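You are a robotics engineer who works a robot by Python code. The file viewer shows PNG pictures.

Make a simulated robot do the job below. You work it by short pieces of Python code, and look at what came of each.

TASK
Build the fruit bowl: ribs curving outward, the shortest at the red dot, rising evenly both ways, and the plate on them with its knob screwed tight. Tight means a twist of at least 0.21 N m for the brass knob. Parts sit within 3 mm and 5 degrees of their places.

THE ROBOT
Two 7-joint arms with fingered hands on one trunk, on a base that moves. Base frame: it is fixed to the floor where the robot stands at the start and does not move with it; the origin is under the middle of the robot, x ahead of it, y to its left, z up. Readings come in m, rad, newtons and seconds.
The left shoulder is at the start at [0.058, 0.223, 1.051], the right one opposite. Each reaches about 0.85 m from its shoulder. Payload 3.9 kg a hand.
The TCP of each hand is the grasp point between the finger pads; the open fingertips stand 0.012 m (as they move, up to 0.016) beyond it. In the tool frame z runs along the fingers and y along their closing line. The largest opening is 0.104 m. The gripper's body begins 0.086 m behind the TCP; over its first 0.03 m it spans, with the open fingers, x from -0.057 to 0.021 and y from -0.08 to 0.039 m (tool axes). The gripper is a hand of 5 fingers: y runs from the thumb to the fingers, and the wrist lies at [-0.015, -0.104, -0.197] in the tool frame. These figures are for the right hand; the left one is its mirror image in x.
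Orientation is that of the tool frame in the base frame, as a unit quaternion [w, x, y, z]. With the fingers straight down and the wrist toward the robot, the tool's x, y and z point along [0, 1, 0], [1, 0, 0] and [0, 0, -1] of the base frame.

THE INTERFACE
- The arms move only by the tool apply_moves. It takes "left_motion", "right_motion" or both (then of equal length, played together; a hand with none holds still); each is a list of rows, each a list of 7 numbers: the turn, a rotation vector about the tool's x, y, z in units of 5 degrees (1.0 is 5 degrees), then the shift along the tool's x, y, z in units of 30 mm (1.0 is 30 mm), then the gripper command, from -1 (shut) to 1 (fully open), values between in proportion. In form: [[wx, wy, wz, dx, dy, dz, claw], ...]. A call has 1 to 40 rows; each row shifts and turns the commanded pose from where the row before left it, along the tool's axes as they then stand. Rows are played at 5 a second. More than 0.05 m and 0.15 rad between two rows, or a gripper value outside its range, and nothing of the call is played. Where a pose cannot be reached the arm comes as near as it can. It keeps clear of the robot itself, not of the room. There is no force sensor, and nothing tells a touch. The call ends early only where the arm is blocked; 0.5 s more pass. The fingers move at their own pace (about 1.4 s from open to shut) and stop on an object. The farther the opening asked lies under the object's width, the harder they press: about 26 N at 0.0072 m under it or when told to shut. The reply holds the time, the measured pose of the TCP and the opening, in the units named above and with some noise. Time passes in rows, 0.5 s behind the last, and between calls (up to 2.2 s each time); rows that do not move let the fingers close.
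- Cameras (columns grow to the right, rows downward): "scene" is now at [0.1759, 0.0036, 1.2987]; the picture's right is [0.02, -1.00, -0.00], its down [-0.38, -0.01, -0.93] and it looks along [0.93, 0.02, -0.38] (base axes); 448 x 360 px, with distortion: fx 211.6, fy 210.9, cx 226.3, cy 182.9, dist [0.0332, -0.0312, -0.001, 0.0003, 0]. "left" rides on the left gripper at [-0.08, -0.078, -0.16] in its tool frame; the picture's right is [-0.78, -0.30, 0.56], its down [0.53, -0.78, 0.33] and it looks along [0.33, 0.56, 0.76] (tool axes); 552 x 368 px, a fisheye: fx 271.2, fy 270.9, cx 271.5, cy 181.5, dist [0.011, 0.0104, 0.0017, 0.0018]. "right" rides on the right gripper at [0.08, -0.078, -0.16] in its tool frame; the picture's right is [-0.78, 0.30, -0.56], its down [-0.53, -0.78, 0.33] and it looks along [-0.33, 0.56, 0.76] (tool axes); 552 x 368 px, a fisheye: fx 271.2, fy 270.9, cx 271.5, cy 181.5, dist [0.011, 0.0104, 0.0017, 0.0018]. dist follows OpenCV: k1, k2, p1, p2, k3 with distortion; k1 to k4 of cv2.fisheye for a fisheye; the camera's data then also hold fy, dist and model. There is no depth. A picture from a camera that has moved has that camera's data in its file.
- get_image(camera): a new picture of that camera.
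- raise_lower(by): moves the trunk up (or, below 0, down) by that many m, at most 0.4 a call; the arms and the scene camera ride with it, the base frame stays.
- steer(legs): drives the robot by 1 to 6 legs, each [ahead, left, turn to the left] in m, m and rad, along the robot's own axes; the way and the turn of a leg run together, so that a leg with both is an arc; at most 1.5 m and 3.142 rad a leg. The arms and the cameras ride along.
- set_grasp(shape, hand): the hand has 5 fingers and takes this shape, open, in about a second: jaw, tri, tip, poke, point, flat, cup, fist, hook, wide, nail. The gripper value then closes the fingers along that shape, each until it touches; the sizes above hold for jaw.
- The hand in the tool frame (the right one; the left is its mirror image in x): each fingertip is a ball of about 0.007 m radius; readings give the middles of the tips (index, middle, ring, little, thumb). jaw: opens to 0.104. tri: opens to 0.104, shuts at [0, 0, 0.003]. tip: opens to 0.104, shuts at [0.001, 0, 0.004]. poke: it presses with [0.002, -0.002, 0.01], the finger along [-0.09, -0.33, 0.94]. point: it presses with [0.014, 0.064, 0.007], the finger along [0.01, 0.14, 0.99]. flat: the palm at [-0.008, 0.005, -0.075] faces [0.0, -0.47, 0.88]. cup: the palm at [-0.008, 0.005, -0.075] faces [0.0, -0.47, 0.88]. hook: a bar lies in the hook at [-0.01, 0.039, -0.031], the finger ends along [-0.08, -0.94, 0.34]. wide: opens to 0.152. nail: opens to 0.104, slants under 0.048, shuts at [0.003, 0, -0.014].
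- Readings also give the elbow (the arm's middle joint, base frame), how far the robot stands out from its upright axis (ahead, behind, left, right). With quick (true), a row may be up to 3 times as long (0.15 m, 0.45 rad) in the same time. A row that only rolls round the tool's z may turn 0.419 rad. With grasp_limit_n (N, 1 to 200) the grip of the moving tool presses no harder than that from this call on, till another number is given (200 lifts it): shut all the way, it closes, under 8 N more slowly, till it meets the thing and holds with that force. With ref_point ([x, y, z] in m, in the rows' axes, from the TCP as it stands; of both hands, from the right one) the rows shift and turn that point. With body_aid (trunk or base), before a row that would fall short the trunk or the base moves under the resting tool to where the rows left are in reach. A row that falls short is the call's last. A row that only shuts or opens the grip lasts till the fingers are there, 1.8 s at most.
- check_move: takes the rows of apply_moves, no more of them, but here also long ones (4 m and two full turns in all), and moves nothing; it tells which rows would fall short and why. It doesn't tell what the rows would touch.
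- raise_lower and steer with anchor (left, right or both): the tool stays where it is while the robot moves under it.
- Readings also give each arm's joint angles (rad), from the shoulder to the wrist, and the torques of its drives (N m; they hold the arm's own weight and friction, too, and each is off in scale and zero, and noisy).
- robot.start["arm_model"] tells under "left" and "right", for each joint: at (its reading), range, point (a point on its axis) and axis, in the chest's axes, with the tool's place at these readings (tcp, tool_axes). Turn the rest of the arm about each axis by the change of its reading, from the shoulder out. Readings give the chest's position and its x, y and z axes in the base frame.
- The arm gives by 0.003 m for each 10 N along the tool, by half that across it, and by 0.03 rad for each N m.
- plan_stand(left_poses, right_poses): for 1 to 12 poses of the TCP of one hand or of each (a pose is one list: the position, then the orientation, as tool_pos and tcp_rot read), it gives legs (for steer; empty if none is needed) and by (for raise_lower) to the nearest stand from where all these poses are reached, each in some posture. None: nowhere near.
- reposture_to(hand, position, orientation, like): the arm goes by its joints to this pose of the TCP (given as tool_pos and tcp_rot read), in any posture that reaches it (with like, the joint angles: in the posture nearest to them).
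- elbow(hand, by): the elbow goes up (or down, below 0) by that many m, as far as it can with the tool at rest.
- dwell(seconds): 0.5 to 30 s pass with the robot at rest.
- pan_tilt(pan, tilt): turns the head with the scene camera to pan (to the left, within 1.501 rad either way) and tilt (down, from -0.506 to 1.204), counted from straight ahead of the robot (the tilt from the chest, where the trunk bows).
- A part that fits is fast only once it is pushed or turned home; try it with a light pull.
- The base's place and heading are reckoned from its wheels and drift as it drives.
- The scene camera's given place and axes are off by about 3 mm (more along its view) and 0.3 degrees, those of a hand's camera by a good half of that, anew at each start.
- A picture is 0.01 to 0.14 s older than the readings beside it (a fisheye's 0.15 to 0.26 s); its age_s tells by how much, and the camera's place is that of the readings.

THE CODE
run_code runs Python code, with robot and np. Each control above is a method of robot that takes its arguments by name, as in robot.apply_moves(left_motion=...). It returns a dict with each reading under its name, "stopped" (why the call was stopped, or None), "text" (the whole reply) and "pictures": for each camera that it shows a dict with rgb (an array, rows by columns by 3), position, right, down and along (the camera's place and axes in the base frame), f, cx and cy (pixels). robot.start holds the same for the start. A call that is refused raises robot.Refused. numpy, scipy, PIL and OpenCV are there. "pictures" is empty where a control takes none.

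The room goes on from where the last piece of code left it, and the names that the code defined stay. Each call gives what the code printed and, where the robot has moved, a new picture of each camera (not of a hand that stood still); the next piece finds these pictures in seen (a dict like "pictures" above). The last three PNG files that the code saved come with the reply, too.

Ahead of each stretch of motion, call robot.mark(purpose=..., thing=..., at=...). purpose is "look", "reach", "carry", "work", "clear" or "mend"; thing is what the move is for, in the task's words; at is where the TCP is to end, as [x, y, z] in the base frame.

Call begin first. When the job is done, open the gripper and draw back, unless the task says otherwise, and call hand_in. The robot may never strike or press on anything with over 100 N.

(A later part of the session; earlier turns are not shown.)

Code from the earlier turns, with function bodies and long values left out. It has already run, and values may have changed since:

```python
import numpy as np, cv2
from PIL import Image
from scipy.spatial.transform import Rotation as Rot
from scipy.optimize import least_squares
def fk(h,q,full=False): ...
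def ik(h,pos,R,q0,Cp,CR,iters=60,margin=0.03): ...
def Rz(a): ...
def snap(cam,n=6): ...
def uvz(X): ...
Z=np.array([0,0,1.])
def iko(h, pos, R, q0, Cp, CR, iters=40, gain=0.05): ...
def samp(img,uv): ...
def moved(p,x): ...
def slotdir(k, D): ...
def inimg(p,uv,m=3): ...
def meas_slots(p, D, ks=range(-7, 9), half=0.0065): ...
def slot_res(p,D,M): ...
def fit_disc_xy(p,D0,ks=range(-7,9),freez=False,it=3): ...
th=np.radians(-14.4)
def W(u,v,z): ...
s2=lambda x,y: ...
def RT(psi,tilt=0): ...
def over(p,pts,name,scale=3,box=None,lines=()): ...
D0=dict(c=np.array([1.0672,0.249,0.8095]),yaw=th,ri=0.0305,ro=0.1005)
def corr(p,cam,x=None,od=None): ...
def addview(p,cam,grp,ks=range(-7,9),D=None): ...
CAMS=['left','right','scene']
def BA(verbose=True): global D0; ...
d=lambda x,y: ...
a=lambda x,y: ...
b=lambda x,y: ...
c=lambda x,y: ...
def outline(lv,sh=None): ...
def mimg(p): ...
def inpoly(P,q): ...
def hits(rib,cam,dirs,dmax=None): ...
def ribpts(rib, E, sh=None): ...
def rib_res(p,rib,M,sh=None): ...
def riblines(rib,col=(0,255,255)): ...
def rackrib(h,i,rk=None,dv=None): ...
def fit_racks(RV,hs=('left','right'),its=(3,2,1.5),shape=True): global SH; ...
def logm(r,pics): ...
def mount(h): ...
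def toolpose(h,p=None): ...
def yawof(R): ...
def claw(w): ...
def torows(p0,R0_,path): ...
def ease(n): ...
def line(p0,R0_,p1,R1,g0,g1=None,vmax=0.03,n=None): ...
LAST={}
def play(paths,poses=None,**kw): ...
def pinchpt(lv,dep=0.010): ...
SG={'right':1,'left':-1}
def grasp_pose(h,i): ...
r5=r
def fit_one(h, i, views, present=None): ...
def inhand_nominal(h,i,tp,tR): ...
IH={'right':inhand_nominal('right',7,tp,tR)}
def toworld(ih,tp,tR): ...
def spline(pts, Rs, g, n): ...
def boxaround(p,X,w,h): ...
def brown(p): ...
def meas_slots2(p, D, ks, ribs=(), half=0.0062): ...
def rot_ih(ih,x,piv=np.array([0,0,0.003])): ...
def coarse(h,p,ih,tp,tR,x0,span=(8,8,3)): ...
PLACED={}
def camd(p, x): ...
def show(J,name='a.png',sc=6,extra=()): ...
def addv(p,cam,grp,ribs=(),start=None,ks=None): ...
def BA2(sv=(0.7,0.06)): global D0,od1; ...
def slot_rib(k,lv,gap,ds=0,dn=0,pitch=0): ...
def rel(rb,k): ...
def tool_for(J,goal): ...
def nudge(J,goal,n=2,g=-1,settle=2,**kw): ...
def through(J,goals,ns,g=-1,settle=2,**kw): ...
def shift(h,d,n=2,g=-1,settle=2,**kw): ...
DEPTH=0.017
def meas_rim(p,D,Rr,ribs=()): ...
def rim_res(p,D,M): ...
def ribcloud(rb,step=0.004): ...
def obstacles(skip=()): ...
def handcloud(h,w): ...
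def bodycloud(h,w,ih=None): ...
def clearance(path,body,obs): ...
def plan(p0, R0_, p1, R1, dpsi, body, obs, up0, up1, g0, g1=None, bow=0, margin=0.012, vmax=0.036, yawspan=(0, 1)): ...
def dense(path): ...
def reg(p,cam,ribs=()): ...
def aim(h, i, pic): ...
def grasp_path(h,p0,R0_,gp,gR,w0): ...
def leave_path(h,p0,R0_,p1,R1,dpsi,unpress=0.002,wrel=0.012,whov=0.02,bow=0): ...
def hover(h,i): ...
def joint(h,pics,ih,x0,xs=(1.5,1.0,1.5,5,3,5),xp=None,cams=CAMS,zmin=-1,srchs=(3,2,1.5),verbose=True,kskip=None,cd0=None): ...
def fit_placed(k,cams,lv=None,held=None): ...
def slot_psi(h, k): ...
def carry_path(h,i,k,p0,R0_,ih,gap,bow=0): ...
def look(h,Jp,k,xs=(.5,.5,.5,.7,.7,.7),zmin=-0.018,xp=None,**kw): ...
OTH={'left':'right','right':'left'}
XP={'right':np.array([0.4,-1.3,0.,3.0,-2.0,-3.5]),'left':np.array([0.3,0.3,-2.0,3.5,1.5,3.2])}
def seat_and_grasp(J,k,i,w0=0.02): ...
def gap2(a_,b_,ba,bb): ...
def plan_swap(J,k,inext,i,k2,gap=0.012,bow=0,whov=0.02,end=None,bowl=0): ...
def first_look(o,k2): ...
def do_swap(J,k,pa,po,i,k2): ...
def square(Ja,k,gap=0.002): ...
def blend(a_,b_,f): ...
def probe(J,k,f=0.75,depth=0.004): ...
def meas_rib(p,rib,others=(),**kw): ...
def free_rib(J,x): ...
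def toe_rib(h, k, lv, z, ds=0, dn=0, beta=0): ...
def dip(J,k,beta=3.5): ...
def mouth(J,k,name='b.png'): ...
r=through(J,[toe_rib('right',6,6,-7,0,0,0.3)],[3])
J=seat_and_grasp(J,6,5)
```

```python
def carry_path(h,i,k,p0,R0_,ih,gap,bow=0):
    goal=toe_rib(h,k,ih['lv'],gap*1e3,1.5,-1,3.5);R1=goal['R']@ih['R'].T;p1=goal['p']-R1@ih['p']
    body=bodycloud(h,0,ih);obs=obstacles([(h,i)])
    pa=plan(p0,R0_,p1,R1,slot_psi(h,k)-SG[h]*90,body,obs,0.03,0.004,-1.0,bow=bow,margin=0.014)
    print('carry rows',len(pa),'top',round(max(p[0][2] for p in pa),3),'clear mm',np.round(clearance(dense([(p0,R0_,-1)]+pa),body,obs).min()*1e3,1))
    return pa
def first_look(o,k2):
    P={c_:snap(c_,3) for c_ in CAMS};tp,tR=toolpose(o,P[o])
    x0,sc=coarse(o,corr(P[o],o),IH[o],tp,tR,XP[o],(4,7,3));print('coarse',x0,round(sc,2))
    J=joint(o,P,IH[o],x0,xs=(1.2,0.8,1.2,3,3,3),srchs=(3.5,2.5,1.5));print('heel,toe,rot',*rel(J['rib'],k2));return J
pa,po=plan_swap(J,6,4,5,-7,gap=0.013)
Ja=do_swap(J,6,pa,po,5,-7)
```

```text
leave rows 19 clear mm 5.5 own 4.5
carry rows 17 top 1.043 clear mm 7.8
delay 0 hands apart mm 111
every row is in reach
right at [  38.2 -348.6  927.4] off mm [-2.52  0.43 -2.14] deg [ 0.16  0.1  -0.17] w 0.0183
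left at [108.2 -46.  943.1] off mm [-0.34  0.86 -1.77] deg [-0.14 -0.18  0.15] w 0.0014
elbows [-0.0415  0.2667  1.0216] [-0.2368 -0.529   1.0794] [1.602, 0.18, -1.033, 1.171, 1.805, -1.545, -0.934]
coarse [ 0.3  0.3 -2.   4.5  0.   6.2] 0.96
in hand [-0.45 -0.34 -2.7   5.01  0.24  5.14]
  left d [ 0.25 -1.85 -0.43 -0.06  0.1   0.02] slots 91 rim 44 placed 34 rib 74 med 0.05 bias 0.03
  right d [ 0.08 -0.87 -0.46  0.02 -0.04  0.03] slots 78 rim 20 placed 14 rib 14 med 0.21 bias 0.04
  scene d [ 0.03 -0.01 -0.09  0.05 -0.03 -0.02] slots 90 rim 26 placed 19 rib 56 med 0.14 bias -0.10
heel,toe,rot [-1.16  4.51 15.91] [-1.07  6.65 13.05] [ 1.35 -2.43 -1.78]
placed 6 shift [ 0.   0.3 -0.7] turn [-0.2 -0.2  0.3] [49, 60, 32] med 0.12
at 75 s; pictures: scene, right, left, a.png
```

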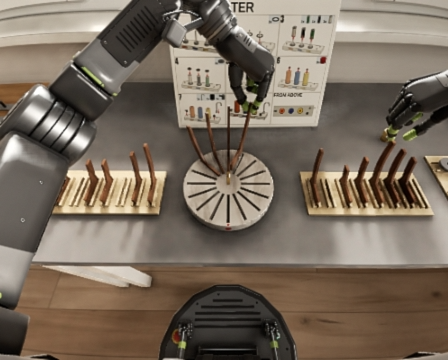

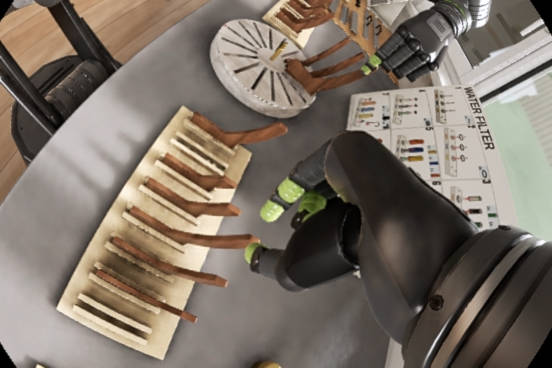

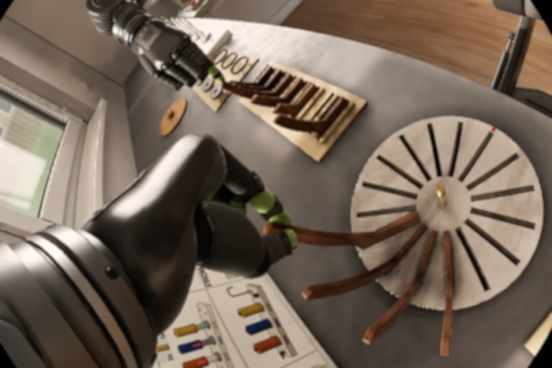

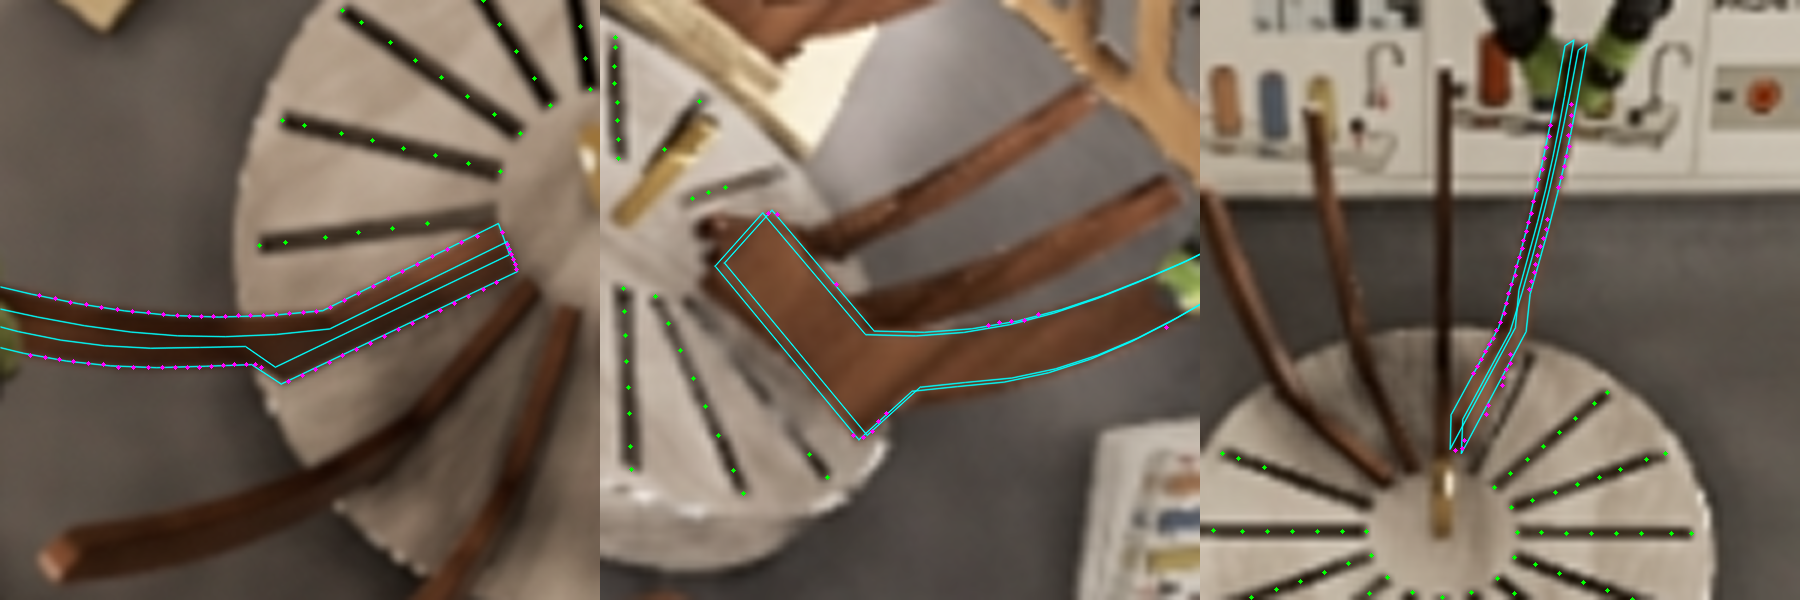

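```python
def approach(Ja,k,z=3.0):
    h=Ja['h'];lv=Ja['ih']['lv'];he,to,ro=rel(Ja['rib'],k)
    g2=toe_rib(h,k,lv,z,1.5,-1.4,3.5);g1=blend(Ja['rib'],g2,0.8);g1['p']=g1['p']+0.35*(Ja['rib']['p'][2]-g2['p'][2])*Z
    r=through(Ja,[g1,g2],[2,2])
    J=look(h,Ja,k,xs=(.4,.4,.4,.6,.6,.6),verbose=False);print('in hand',np.round(J['x'],2),{c_:(len(J['MR'][c_]),round(float(m),2)) for c_,m in J['med'].items()});return J
def dip(J,k,beta=3.5):
    h=J['h'];lv=J['ih']['lv']
    robot.mark(purpose="work",thing="rib of level %d into its slot"%lv,at=tool_for(J,slot_rib(k,lv,-DEPTH))[0].tolist())
    r=through(J,[toe_rib(h,k,lv,1.0,1.5,-1.4,beta),toe_rib(h,k,lv,-1.8,1.4,1.2,beta),toe_rib(h,k,lv,-6,0.1,0.2,1.2)],[2,3,3])
    J2=look(h,J,k,zmin=-0.013,xs=(1,.7,1.5,1.5,2,1.5),verbose=False);print('in hand',np.round(J2['x'],2),'change',np.round(J2['x']-J['x'],1),r[h+'_joint torques'],{c_:(len(J2['MR'][c_]),round(float(m),2)) for c_,m in J2['med'].items()})
    return J2
def insert(Ja,k):
    J=approach(Ja,k);he,to,ro=rel(J['rib'],k)
    if J['med'][J['h']]>0.3 or to[2]<0.3 or abs(to[1])>5: print('NOT CLEAN');show(J,sc=4);return J
    J=dip(J,k);mouth(J,k);return J
J=insert(Ja,-7)
```

```text
left at [107.9 -46.1 933.5] off mm [-0.76 -0.33 -1.26] deg [ 0.21  0.03 -0.19] w 0.0007
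heel,toe,rot [ 0.04 -1.44  7.21] [ 0.17 -3.85  3.78] [-0.7  -2.91  2.02]
in hand [-0.66 -0.24 -2.62  4.28 -0.18  2.95] {'left': (58, 0.09), 'right': (23, 0.16), 'scene': (43, 0.11)}
left at [112.2 -48.2 921.9] off mm [1.36 0.21 0.9 ] deg [-0.01  0.36 -0.  ] w 0.0007
heel,toe,rot [ 0.56 -0.13 -5.05] [ 0.58 -0.69 -6.6 ] [ 0.25 -1.3   0.47]
in hand [-1.08 -0.31 -2.2   4.64  0.29  2.49] change [-0.4 -0.1  0.4  0.4  0.5 -0.5] [17.72, -1.37, 6.29, 2.25, 0.65, 0.31, -0.15] {'left': (56, 0.07), 'right': (23, 0.13), 'scene': (38, 0.13)}
at 79 s; pictures: scene, left, b.png
```

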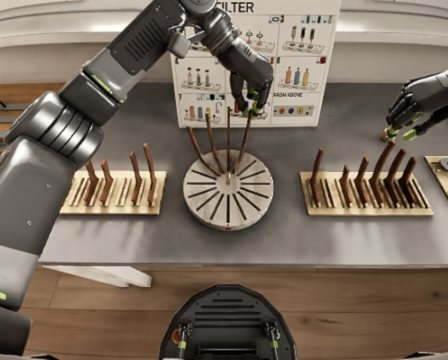

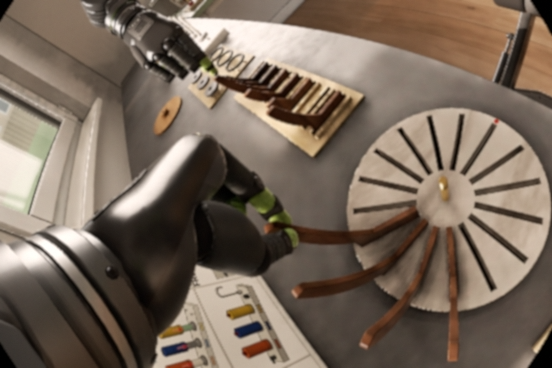

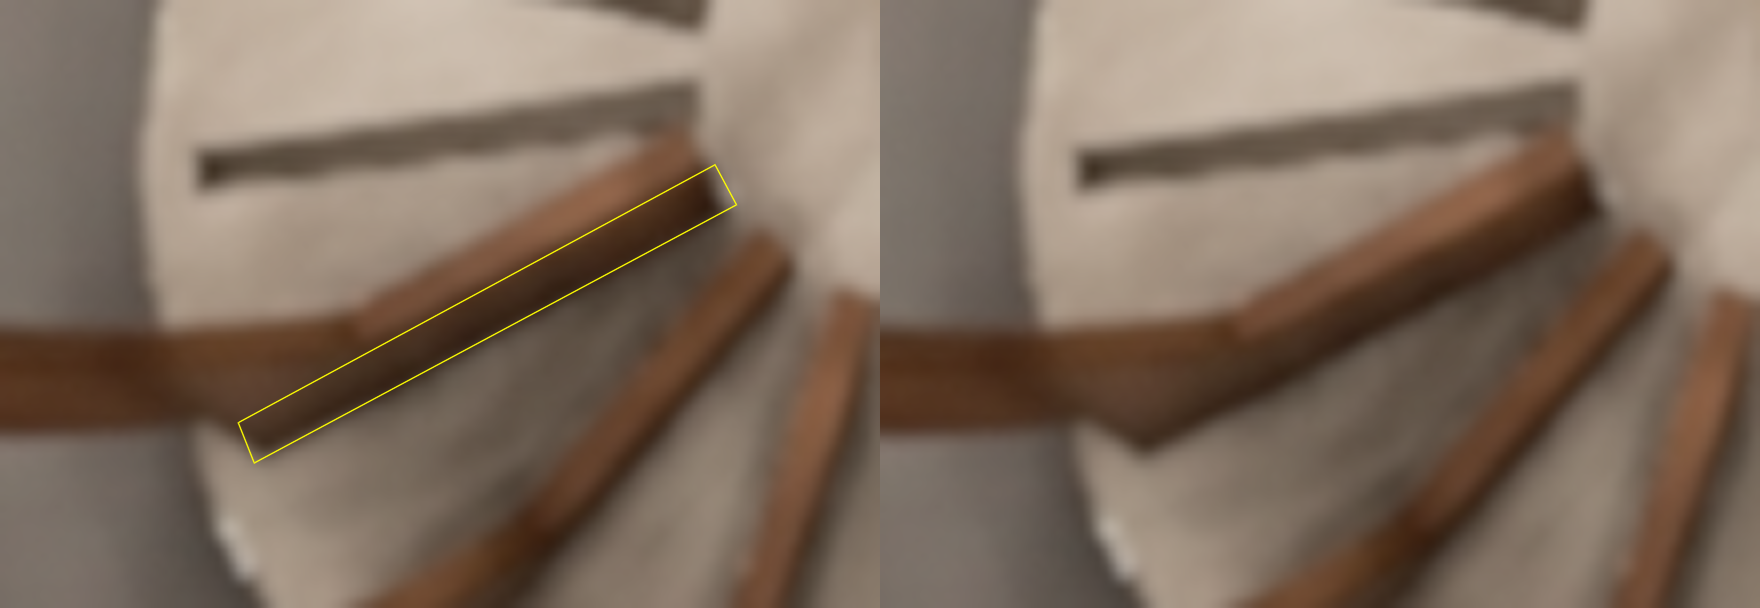

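```python
def seated(J,k):
    he,to,ro=rel(J['rib'],k);return he[2]<-15.3 and to[2]<-14.8
def cycle(J,k,i,k2,inext,**kw):
    o=OTH[J['h']];J=seat_and_grasp(J,k,i);globals()['Js']=J
    ft=np.array(LAST['r'][o+'_fingertips'])
    if not seated(J,k): print('NOT SEATED');show(J,sc=4);return None
    pa,po=plan_swap(J,k,inext,i,k2,gap=0.014,**kw);globals()['PLAN']=(pa,po)
    return J,pa,po
def reach_ok(pa,po):
    n=len(next(iter(pa.values())))
    return n<=40 and 'every row is in reach' in robot.check_move(**{x+'_motion':torows(*po[x],pa[x]) for x in pa})['text']
out=cycle(J,-7,4,-6,0)
if out and reach_ok(*out[1:]): Ja=do_swap(out[0],-7,out[1],out[2],4,-6)
```

```text
aim right 4 [ 1.41 -1.51 -0.35] 49 med 0.26
left at [114.3 -49.3 908.7] off mm [-0.09 -0.68  1.4 ] deg [-0.15 -0.25 -0.07] w 0.0007
right at [  43.4 -348.8  895. ] off mm [1.19 0.2  0.44] deg [ 0.14  0.1  -0.29] w 0.0012
heel,toe,rot [ -0.07  -0.21 -17.22] [ -0.07  -0.13 -17.05] [-0.19  0.14 -0.07]
in hand [-1.08 -0.49 -2.52  4.5  -0.15  2.5 ] torques [17.27, -1.26, 5.91, 2.5, 0.65, 0.28, -0.12]
tips right [0.001, 0.0065, 0.0042] [-0.0008, -0.0093, 0.0037] 0.0012
leave rows 14 clear mm 3.6 own 2.3
carry rows 13 top 1.007 clear mm 9.5
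delay 0 hands apart mm 151
every row is in reach
left at [ 40.9 183.8 919.6] off mm [0.75 1.44 0.75] deg [ 0.24 -0.1  -0.02] w 0.0186
right at [ 79.3 -85.1 933. ] off mm [-2.43  0.63 -2.75] deg [-0.28 -0.22  0.34] w 0.0008
elbows [-0.1571  0.4694  0.9918] [-0.1349 -0.4426  1.1462] [2.176, 0.787, -1.861, 2.021, 1.44, -0.859, 0.623]
coarse [ 0.  -1.6 -1.2  1.2 -2.2 -3.8] 0.97
in hand [ 1.97 -0.84 -3.53  3.24 -2.08 -2.83]
  right d [ 0.57  1.61  0.02 -0.02 -0.03  0.07] slots 86 rim 34 placed 38 rib 58 med 0.15 bias 0.12
  left d [-0.45 -1.76  0.05  0.04 -0.02  0.02] slots 74 rim 16 placed 19 rib 72 med 0.08 bias -0.06
  scene d [ 0.24  0.24 -0.35 -0.05  0.03  0.08] slots 87 rim 24 placed 31 rib 62 med 0.17 bias 0.10
heel,toe,rot [-3.11  1.19 17.73] [-2.96  1.86 13.3 ] [ 0.47 -3.75 -0.55]
placed -7 shift [ 0.9 -0.1 -0. ] turn [ 0.  -0.3 -0.1] [66, 69, 46] med 0.10
at 86 s; pictures: scene, right, left, a.png
```

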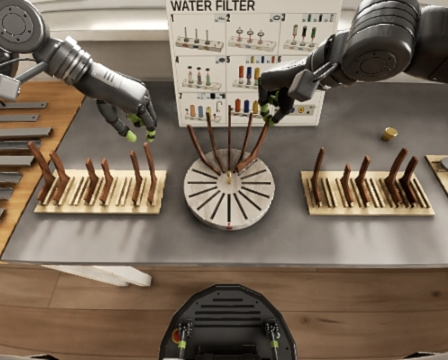

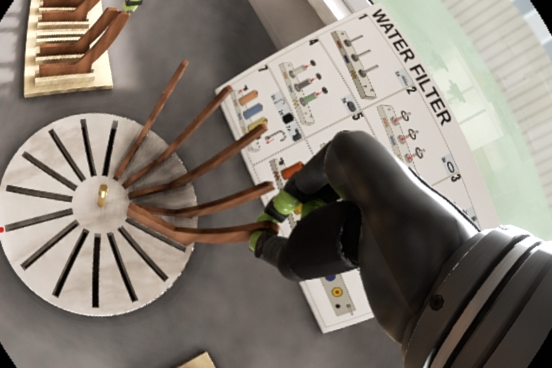

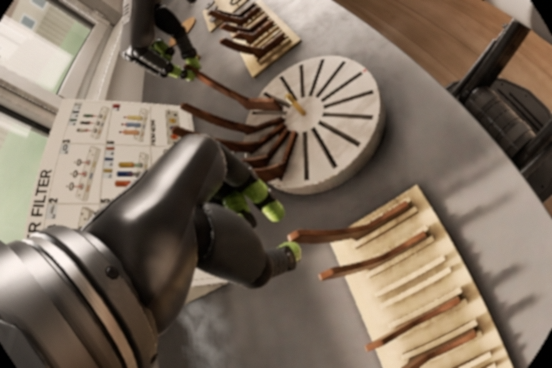

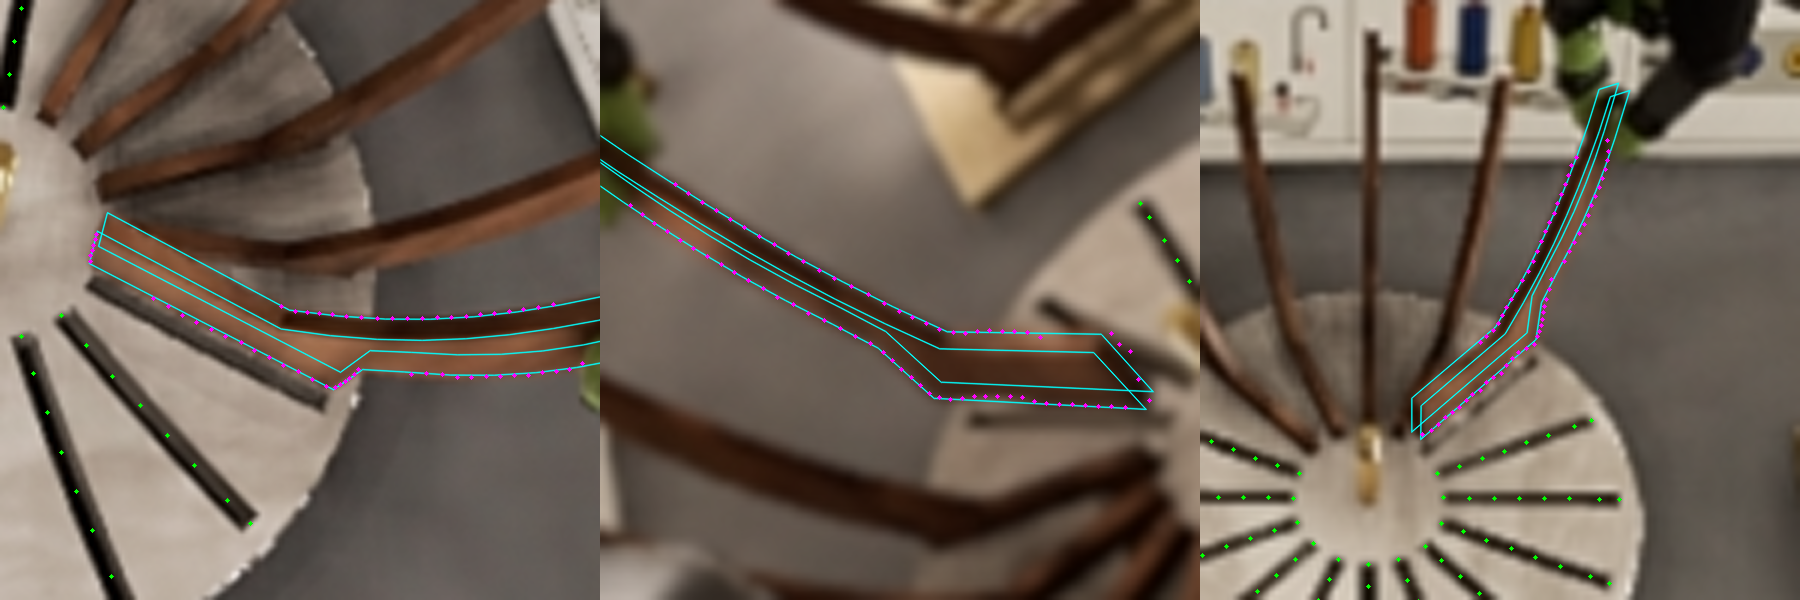

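```python
def leave_path(h,p0,R0_,p1,R1,dpsi,unpress=0.002,wrel=0.012,whov=0.02,bow=0):
    q=p0+unpress*Z
    pa=[(q,R0_,claw(wrel))]*3
    return pa+plan(q,R0_,p1,R1,dpsi,bodycloud(h,whov),obstacles(),0.04,0.003,claw(wrel),claw(whov),bow=bow,margin=0.019)
J=insert(Ja,-6)
```

```text
right at [ 83.1 -89.  923. ] off mm [1.38 0.74 0.76] deg [ 0.2   0.06 -0.04] w 0.0008
heel,toe,rot [ 2.99 -1.55  6.74] [ 3.14 -1.02  2.24] [-0.24 -3.8  -0.45]
in hand [ 2.29 -0.77 -3.4   3.54 -2.53 -2.39] {'right': (41, 0.12), 'left': (52, 0.06), 'scene': (44, 0.07)}
right at [ 85.8 -89.9 911.6] off mm [ 0.31 -0.69  0.89] deg [-0.16 -0.32 -0.02] w 0.0008
heel,toe,rot [ 0.34  0.04 -3.18] [ 0.35  0.53 -4.51] [-0.2  -1.13 -0.41]
in hand [ 2.4  -0.84 -3.57  3.94 -2.14 -1.98] change [ 0.1 -0.1 -0.2  0.4  0.4  0.4] [11.95, -1.71, 6.65, -1.17, -0.57, 0.37, 0.0] {'right': (40, 0.1), 'left': (55, 0.07), 'scene': (42, 0.11)}
at 90 s; pictures: scene, right, b.png
```

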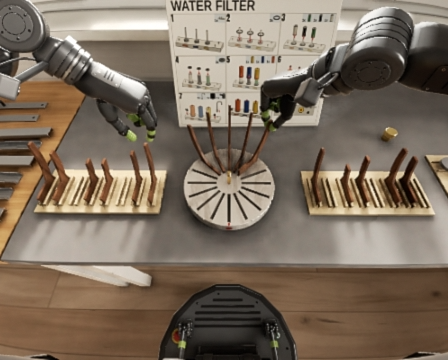

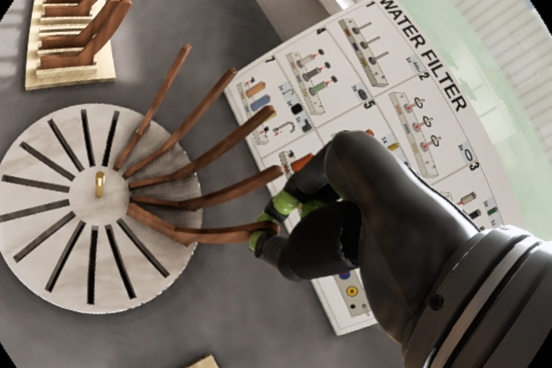

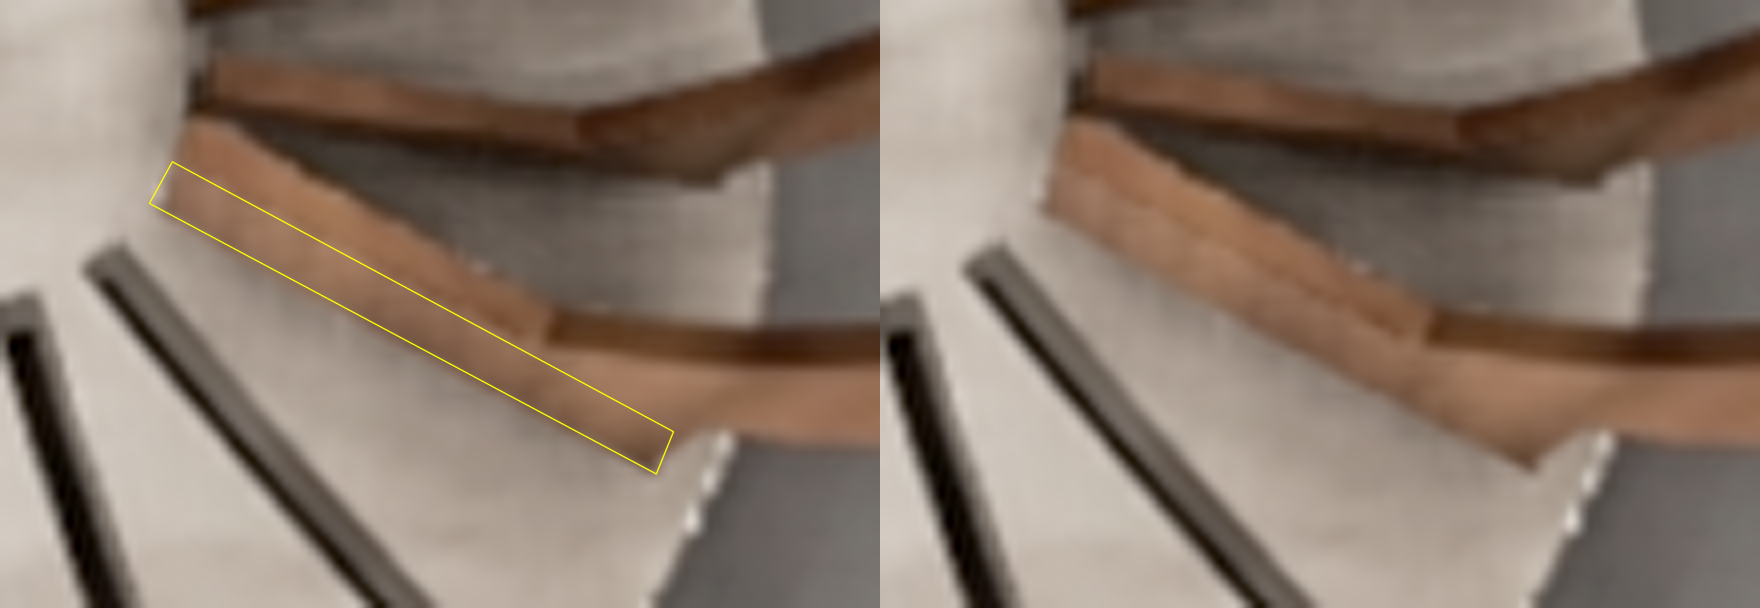

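```python
XP['left']=np.array([-0.2,0.,-2.5,4.2,0.6,3.7]);XP['right']=np.array([0.5,-1.3,-2.2,3.7,-2.2,-3.3])
out=cycle(J,-6,0,5,0)
if out and reach_ok(*out[1:]): Ja=do_swap(out[0],-6,out[1],out[2],0,5)
```

```text
aim left 0 [-1.31 -1.18  0.22] 43 med 0.15
right at [ 87.6 -91.6 896.4] off mm [ 0.84 -0.33  1.21] deg [ 0.09 -0.09  0.19] w 0.0
left at [ 37.6 180.  883.6] off mm [-1.24  0.13 -0.24] deg [-0.42  0.1   0.08] w 0.0
heel,toe,rot [ -0.92  -0.12 -16.37] [ -0.91   0.8  -15.59] [-0.77  0.66 -0.77]
in hand [ 2.2  -0.14 -4.62  4.8  -1.57 -1.08] torques [10.47, -2.1, 5.18, -0.13, -0.22, 0.15, -0.03]
tips left [-0.0026, 0.0062, 0.0043] [0.0006, -0.0091, 0.0034] 0.0
leave rows 13 clear mm 13.5 own 3.7
carry rows 13 top 0.926 clear mm 10.1
delay 0 hands apart mm 187
every row is in reach
right at [  33.5 -203.7  906.1] off mm [-2.41  0.81 -1.51] deg [-0.1   0.53 -0.34] w 0.0187
left at [ 42.6 109.4 922.2] off mm [ 1.2   1.76 -1.03] deg [0.27 0.06 0.07] w 0.0
elbows [-0.1175  0.4303  1.0032] [-0.1849 -0.5003  1.0887] [1.506, 0.738, -1.077, 2.251, 0.981, -1.62, 0.981]
coarse [-0.2  0.  -2.5  5.2  0.6  5.7] 0.96
in hand [ 0.54 -0.76 -1.01  4.52  0.29  6.42]
  left d [ 0.27 -0.94  0.23  0.07 -0.01  0.06] slots 79 rim 32 placed 47 rib 53 med 0.17 bias 0.14
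  right d [ 0.93 -0.53  0.18  0.11 -0.06  0.01] slots 77 rim 18 placed 26 rib 66 med 0.12 bias 0.24
  scene d [-0.08  0.01  0.13 -0.   -0.03  0.01] slots 73 rim 22 placed 40 rib 33 med 0.18 bias 0.09
heel,toe,rot [ 3.52  2.61 15.95] [ 3.72  5.7  11.75] [ 0.59 -3.56 -2.59]
placed -6 shift [-0.8  2.3 -0.9] turn [-1.2  0.1 -3.1] [58, 10, 58] med 0.12
at 97 s; pictures: scene, right, left, a.png
```

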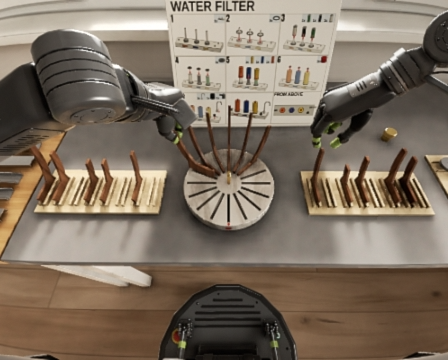

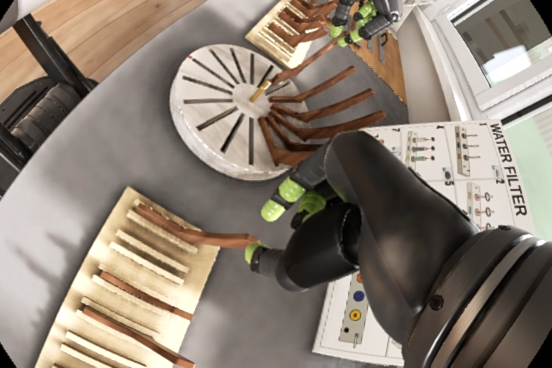

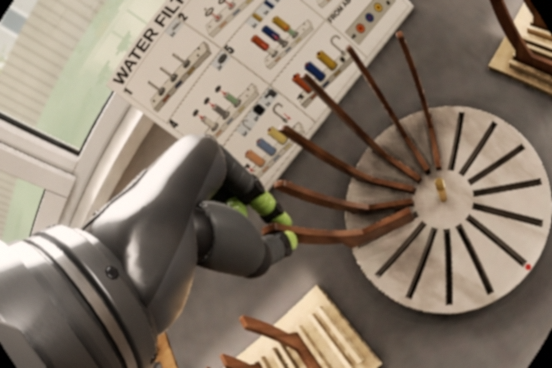

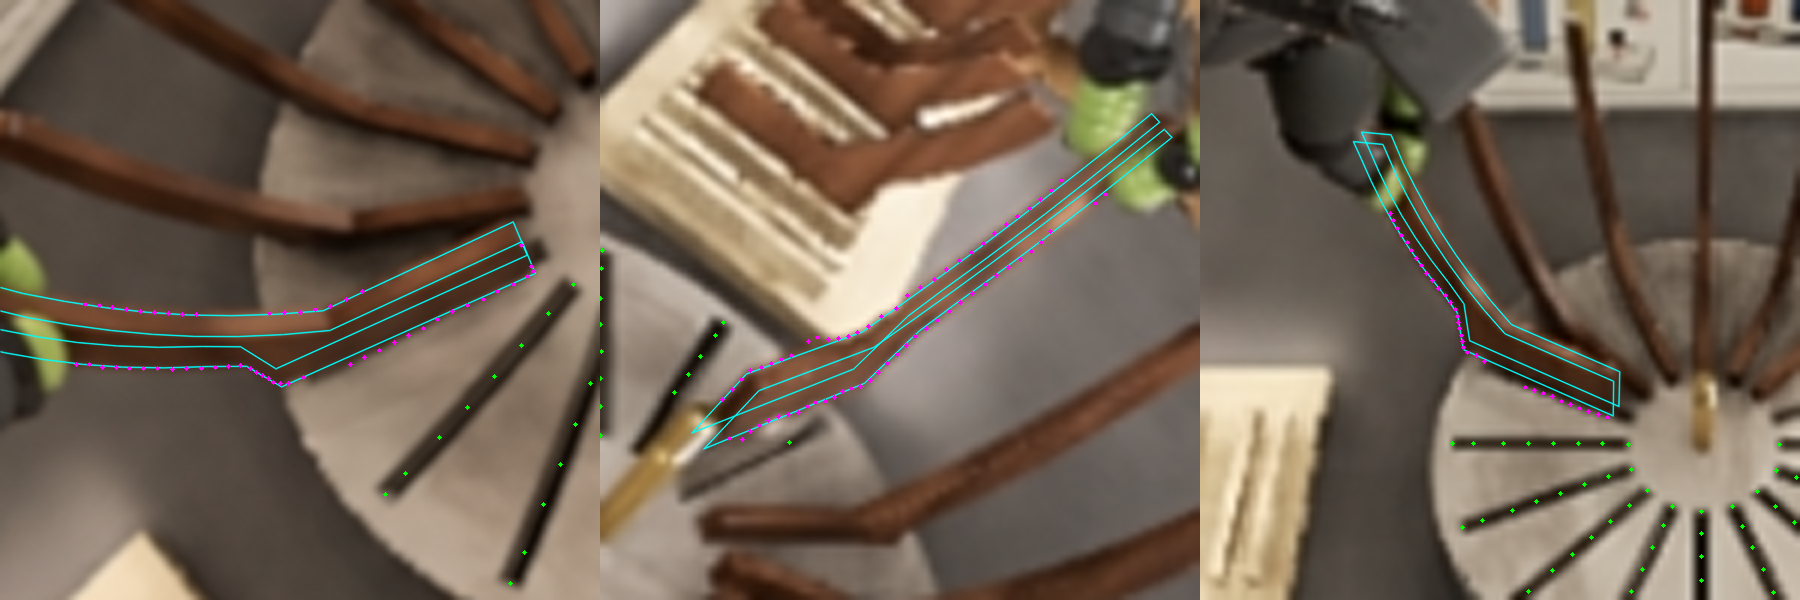

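```python
def showrib(cams,ribs,name,ctr,w=110,sc=5):
    L_=[l for rb in ribs for l in riblines(rb)]
    Image.fromarray(np.hstack([over(p,[],None,sc,boxaround(p,ctr,w,w),L_) for p in cams])).save(name)
nom=slot_rib(-6,6,-DEPTH)
showrib(list(Ja['cams'].values()),[nom],'a.png',nom['p']+0.02*Z,100,6)
showrib(list(Ja['cams'].values()),[PLACED[-6]],'b.png',nom['p']+0.02*Z,100,6)
```

```text
at 97 s; pictures: a.png, b.png
```

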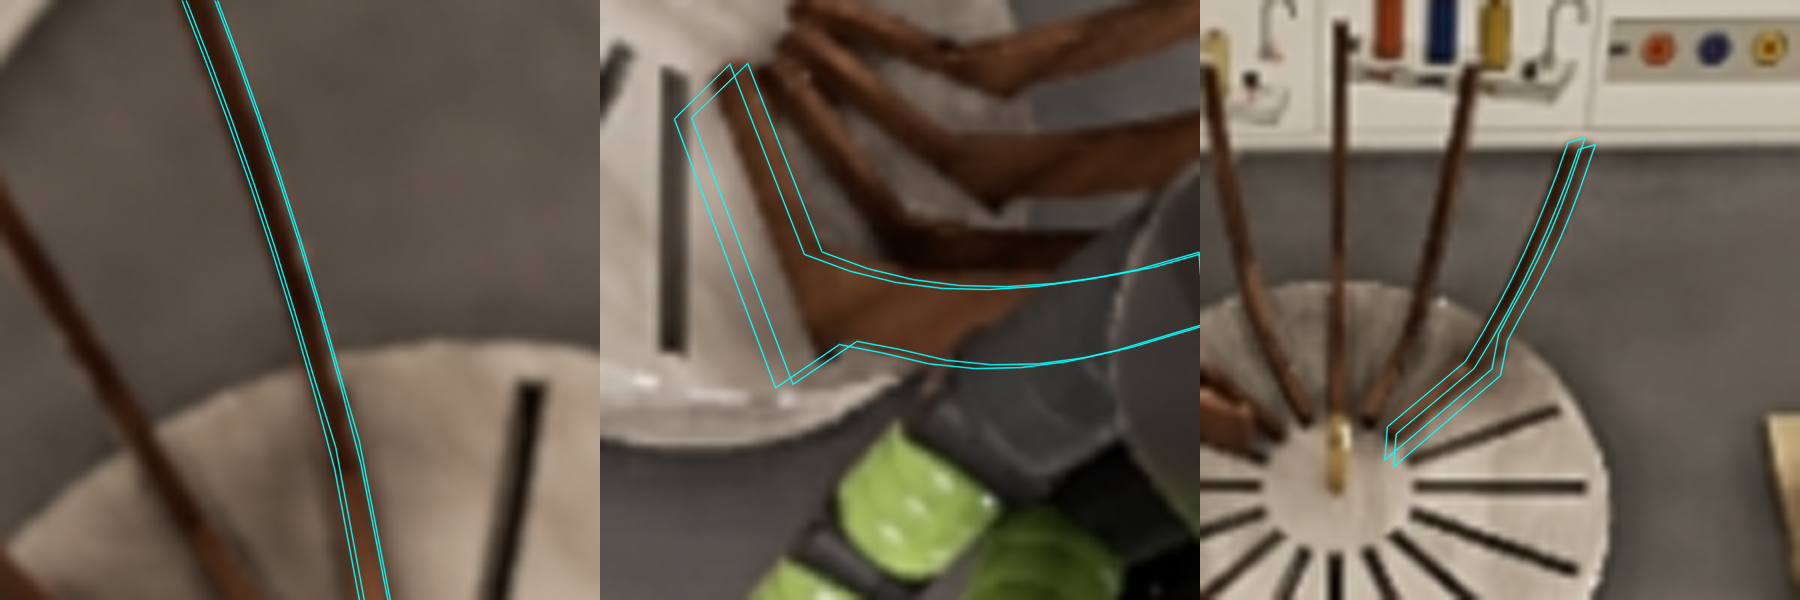

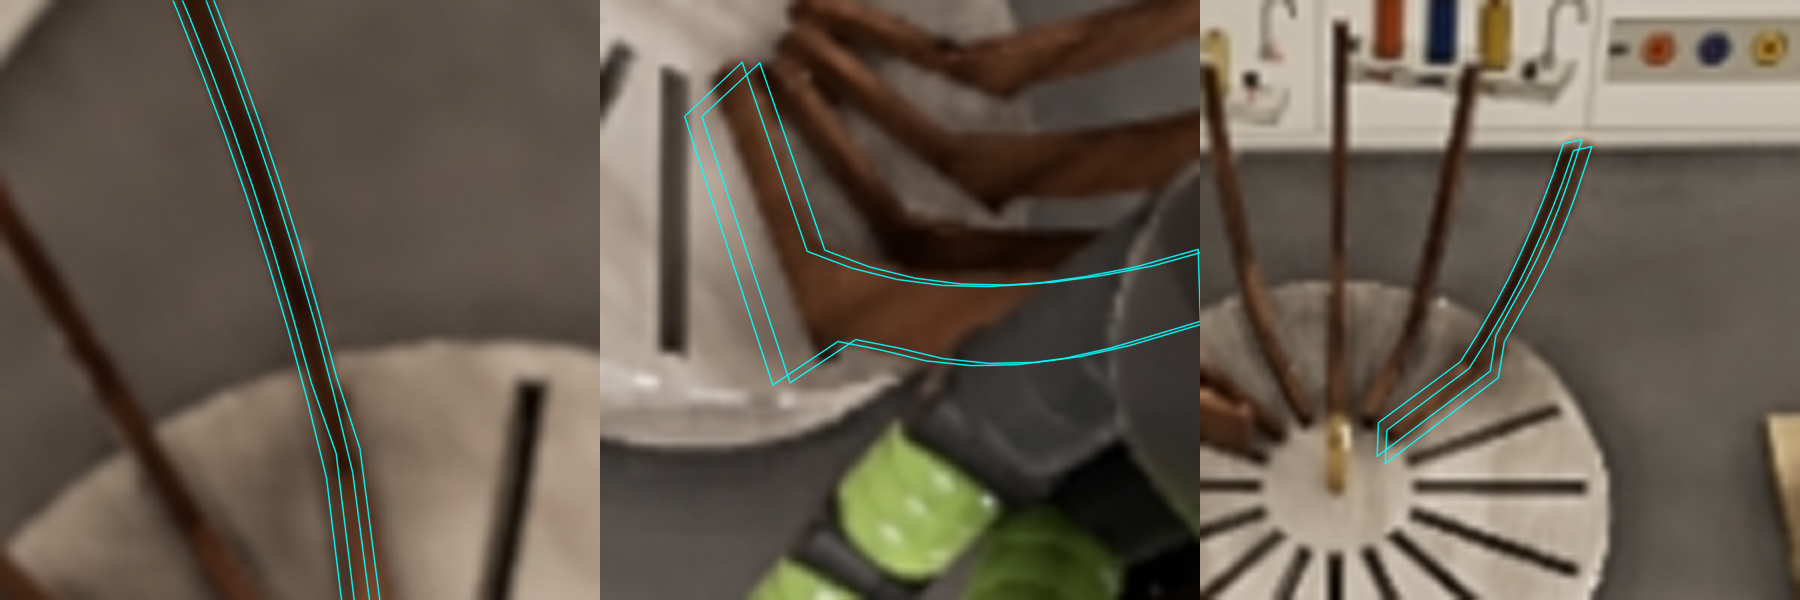

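```python
def fit_placed(k,cams,lv=None,held=None,verbose=True):
    lv=abs(k) if lv is None else lv;b0=slot_rib(k,lv,-DEPTH);oth=[o for j,o in PLACED.items() if j!=k]+([held] if held else [])
    def mk(x):
        Q=b0['R']@Rot.from_rotvec(np.radians(x[3:6])).as_matrix()
        piv=np.array([-0.034,0,-0.012]);return dict(lv=lv,p=b0['p']+b0['R']@(piv+x[:3]*1e-3)-Q@piv,R=Q)
    x=np.zeros(6+len(cams));ub=np.r_[1.3,0.4,9,5,5,0.4,[1]*len(cams)]
    for srch in(2.5,1.5):
        Ms=[meas_rib(p,mk(x),oth,zmin=-0.003,srch=srch,step=0.004) for p in cams]
        s=least_squares(lambda x:np.concatenate([(rib_res(p,mk(x),M)+x[6+i])/0.35 for i,(p,M) in enumerate(zip(cams,Ms)) if len(M)]+[x[:6]/[1,0.2,2,2.5,2,0.2],x[6:]/0.2]),x,loss='cauchy',bounds=(-ub,ub));x=s.x
    if verbose:print('placed',k,'shift',np.round(x[:3],1),'turn',np.round(x[3:6],1),[len(M) for M in Ms],'med %.2f'%(np.median(abs(s.fun))*0.35))
    return mk(x)
PLACED[-6]=fit_placed(-6,list(Ja['cams'].values()),held=Ja['rib'])
J=insert(Ja,5)
```

```text
placed -6 shift [-0.7  0.4 -0.2] turn [-0.1  0.2  0.4] [57, 10, 58] med 0.12
left at [ 42.2 107.1 915. ] off mm [ 1.04 -0.72  1.55] deg [ 0.    0.11 -0.17] w 0.0
heel,toe,rot [-0.02  1.25  8.67] [0.07 0.72 5.22] [ 0.11 -2.91  0.45]
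in hand [ 0.54 -0.91 -0.94  4.51 -0.12  5.87] {'left': (34, 0.13), 'right': (51, 0.07), 'scene': (21, 0.09)}
left at [ 44.  110.  900.5] off mm [-0.76  0.72 -0.65] deg [ 0.17 -0.28  0.31] w 0.0
heel,toe,rot [-0.16  0.33 -5.05] [-0.14 -0.24 -6.44] [ 0.49 -1.17  0.49]
in hand [ 0.2  -0.86 -1.1   5.23 -0.46  5.6 ] change [-0.3  0.  -0.2  0.7 -0.3 -0.3] [11.66, 0.31, 6.38, 0.63, -0.75, 0.29, -0.13] {'left': (37, 0.12), 'right': (51, 0.07), 'scene': (20, 0.06)}
at 100 s; pictures: scene, left, b.png
```

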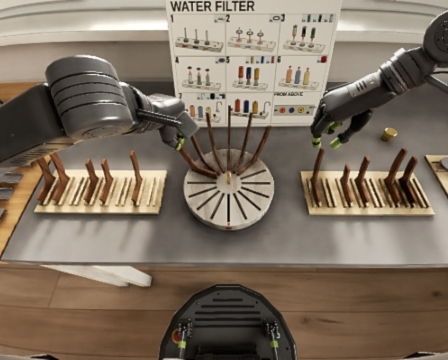

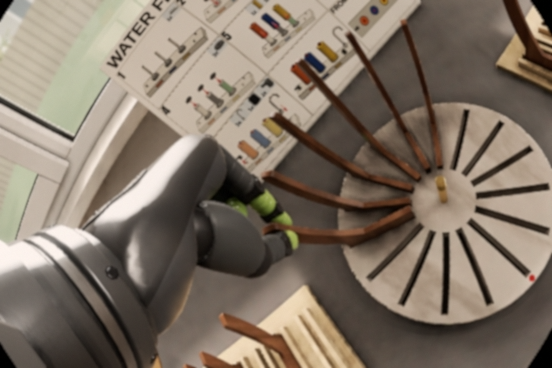

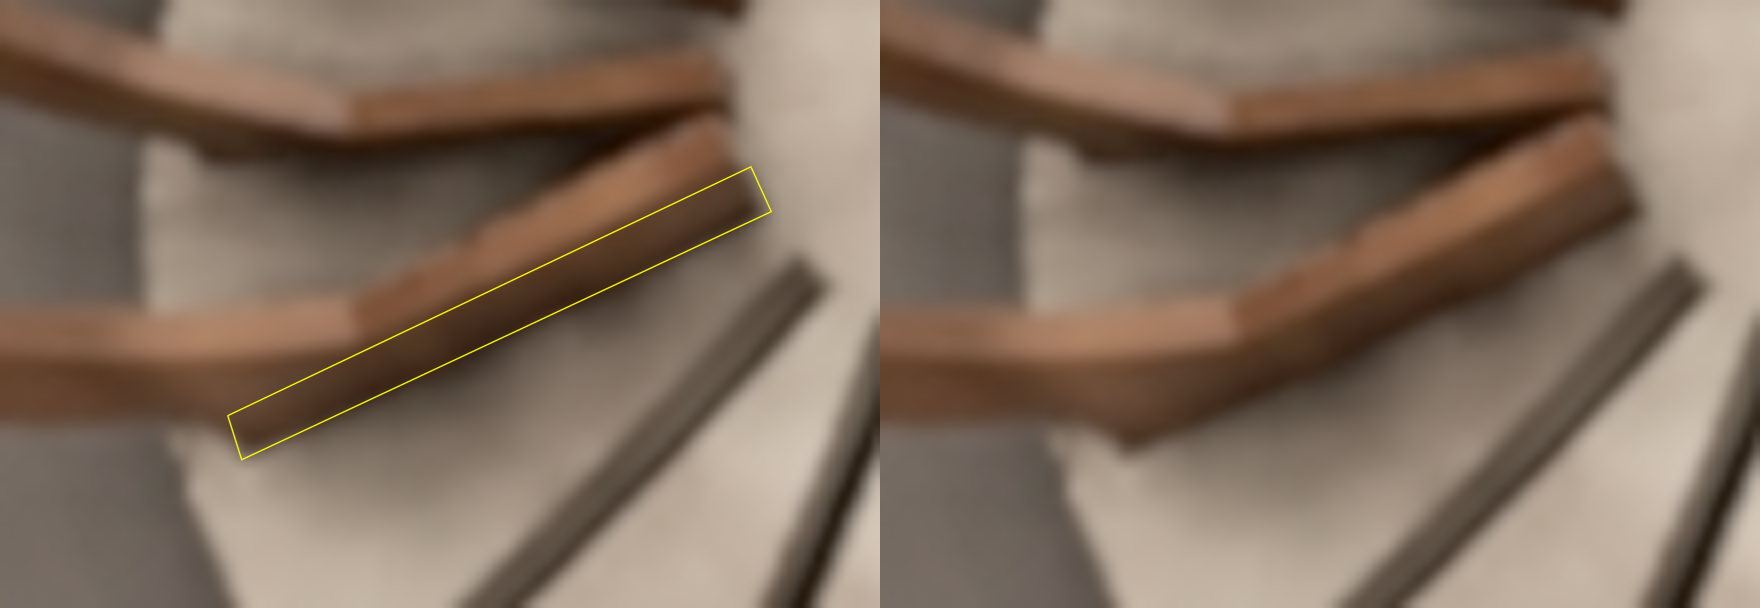

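```python
XP['left']=np.array([0,-0.3,-2.0,4.4,0.4,4.6])
out=cycle(J,5,0,4,7)
def camgap(h,q):
    p,R,pts,ax=fk(h,q,True);c_=p+R@(np.array([0.08*SG[h],-0.078,-0.16]));A,B=pts[3],pts[5];A=B+0.3*ax[4]*np.sign(ax[4]@(A-B))
    t=np.clip((c_-A)@(B-A)/((B-A)@(B-A)),0,1);return np.linalg.norm(c_-A-t*(B-A))
print('clipped',camgap('right',[2.232,0.998,-1.695,0.906,2.295,-1.934,-1.391]),camgap('right',[2.267,1.152,-1.792,1.084,2.313,-1.874,-1.428]),'ok',camgap('right',[2.133,1.23,-1.798,1.169,2.29,-1.751,-1.501]))
rr=LAST['r'];Cp=np.array(rr['chest position']);CR=np.array(rr['chest axes']).T
def follow(h,path,q):
    for p,R,g in path:q,ok=ik(h,p,R,q,Cp,CR,20)
    return q,ok
for h,k,sgn in(('right',4,0),('right',2,0),('right',0,0),('right',0,-360),('left',-5,0),('left',-3,0),('left',-1,0),('left',-1,360)):
    ih=rot_ih(dict(lv=abs(k),p=np.array([SG[h]*pinchpt(abs(k))[0],0,pinchpt(abs(k))[2]+0.003]),R=RT(SG[h]*90).T@Rz(np.degrees(th))),XP[h])
    goal=toe_rib(h,k,abs(k),5,1.5,-1,3.5);R1=goal['R']@ih['R'].T;p1=goal['p']-R1@ih['p'];p0,R0_=hover(h,4)
    dps=slot_psi(h,k)+sgn-SG[h]*90
    pa_=plan(p0,R0_,p1,R1,dps,bodycloud(h,0,ih),obstacles(),0.03,0.004,-1.0)
    q=np.array(r5['right_joint angles'] if h=='right' else r5['left_joint angles'])
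    q,ok=follow(h,pa_,q);q2,er,mg,j,el=iko(h,p1,R1,q,Cp,CR,40)
    print(h,k,dps,ok,np.round(q,2),'cam %.3f'%camgap(h,q),'| best',np.round(q2,2),'mg %.2f(%d)'%(mg,j),'cam %.3f'%camgap(h,q2),np.round(uvz(el),2))
```

```text
aim right 0 [ 0.31 -1.57 -0.77] 34 med 0.31
left at [ 44.7 113.  885.9] off mm [ 0.23  0.91 -0.22] deg [0.12 0.24 0.09] w 0.0
right at [  38.1 -204.2  872.7] off mm [1.87 0.05 0.04] deg [0.03 0.13 0.15] w 0.0016
heel,toe,rot [ -1.12   0.38 -17.89] [ -1.11  -0.12 -16.76] [-0.16  0.95  0.42]
in hand [ 0.49 -0.95 -1.07  4.92 -1.37  5.25] torques [11.47, 0.55, 6.05, 0.93, -0.61, 0.28, -0.11]
tips right [0.0013, 0.0058, 0.0042] [-0.0002, -0.0089, 0.0021] 0.0016
leave rows 17 clear mm 12.9 own 4.8
carry rows 16 top 0.962 clear mm 7.8
delay 0 hands apart mm 142
every row is in reach
clipped 0.018315287359401446 0.019689241191985996 ok 0.02837597873015506
right 4 90.0 True [ 1.87 -0.21 -1.67  0.86  2.42 -1.83 -1.93] cam 0.041 | best [ 1.87 -0.21 -1.67  0.86  2.42 -1.83 -1.93] mg 0.17(6) cam 0.041 [-0.05 -0.14  1.09]
right 2 135.0 True [ 1.89 -0.21 -1.69  1.27  2.27 -1.98 -2.32] cam 0.067 | best [ 2.03 -0.24 -1.86  1.27  2.43 -1.87 -2.43] mg 0.14(6) cam 0.077 [-0.06 -0.13  1.14]
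right 0 180 True [ 1.98 -0.1  -1.77  1.78  2.01 -1.98 -2.8 ] cam 0.095 | best [ 2.11 -0.13 -1.88  1.78  2.1  -1.85 -2.87] mg 0.13(7) cam 0.099 [-0.06 -0.16  1.16]
right 0 -180 False [ 2.62 -0.37 -2.26  1.79  2.53 -1.4   2.97] cam 0.105 | best [ 2.6  -0.39 -2.24  1.78  2.52 -1.41  3.02] mg -0.02(7) cam 0.105 [-0.16 -0.08  1.27]
left -5 -67.5 True [ 1.57 -0.18 -0.95  0.85  1.77 -1.94 -1.54] cam 0.008 | best [ 1.76 -0.1  -1.39  0.85  2.21 -1.75 -1.63] mg 0.26(6) cam 0.029 [-0.04  0.17  1.06]
left -3 -112.5 True [ 1.79 -0.22 -1.54  1.03  2.26 -1.98 -2.08] cam 0.048 | best [ 1.92 -0.23 -1.76  1.03  2.46 -1.88 -2.19] mg 0.13(6) cam 0.060 [-0.05  0.13  1.11]
left -1 -157.5 True [ 1.95 -0.17 -1.75  1.51  2.21 -1.98 -2.59] cam 0.084 | best [ 2.08 -0.21 -1.88  1.51  2.32 -1.86 -2.69] mg 0.15(6) cam 0.092 [-0.06  0.14  1.15]
left -1 202.5 False [ 2.59 -0.37 -2.37  1.59  2.83 -1.5   2.97] cam 0.105 | best [ 2.54 -0.46 -2.32  1.51  2.81 -1.56  3.14] mg -0.14(7) cam 0.105 [-0.15  0.06  1.25]
at 104 s; pictures: scene, right, left
```

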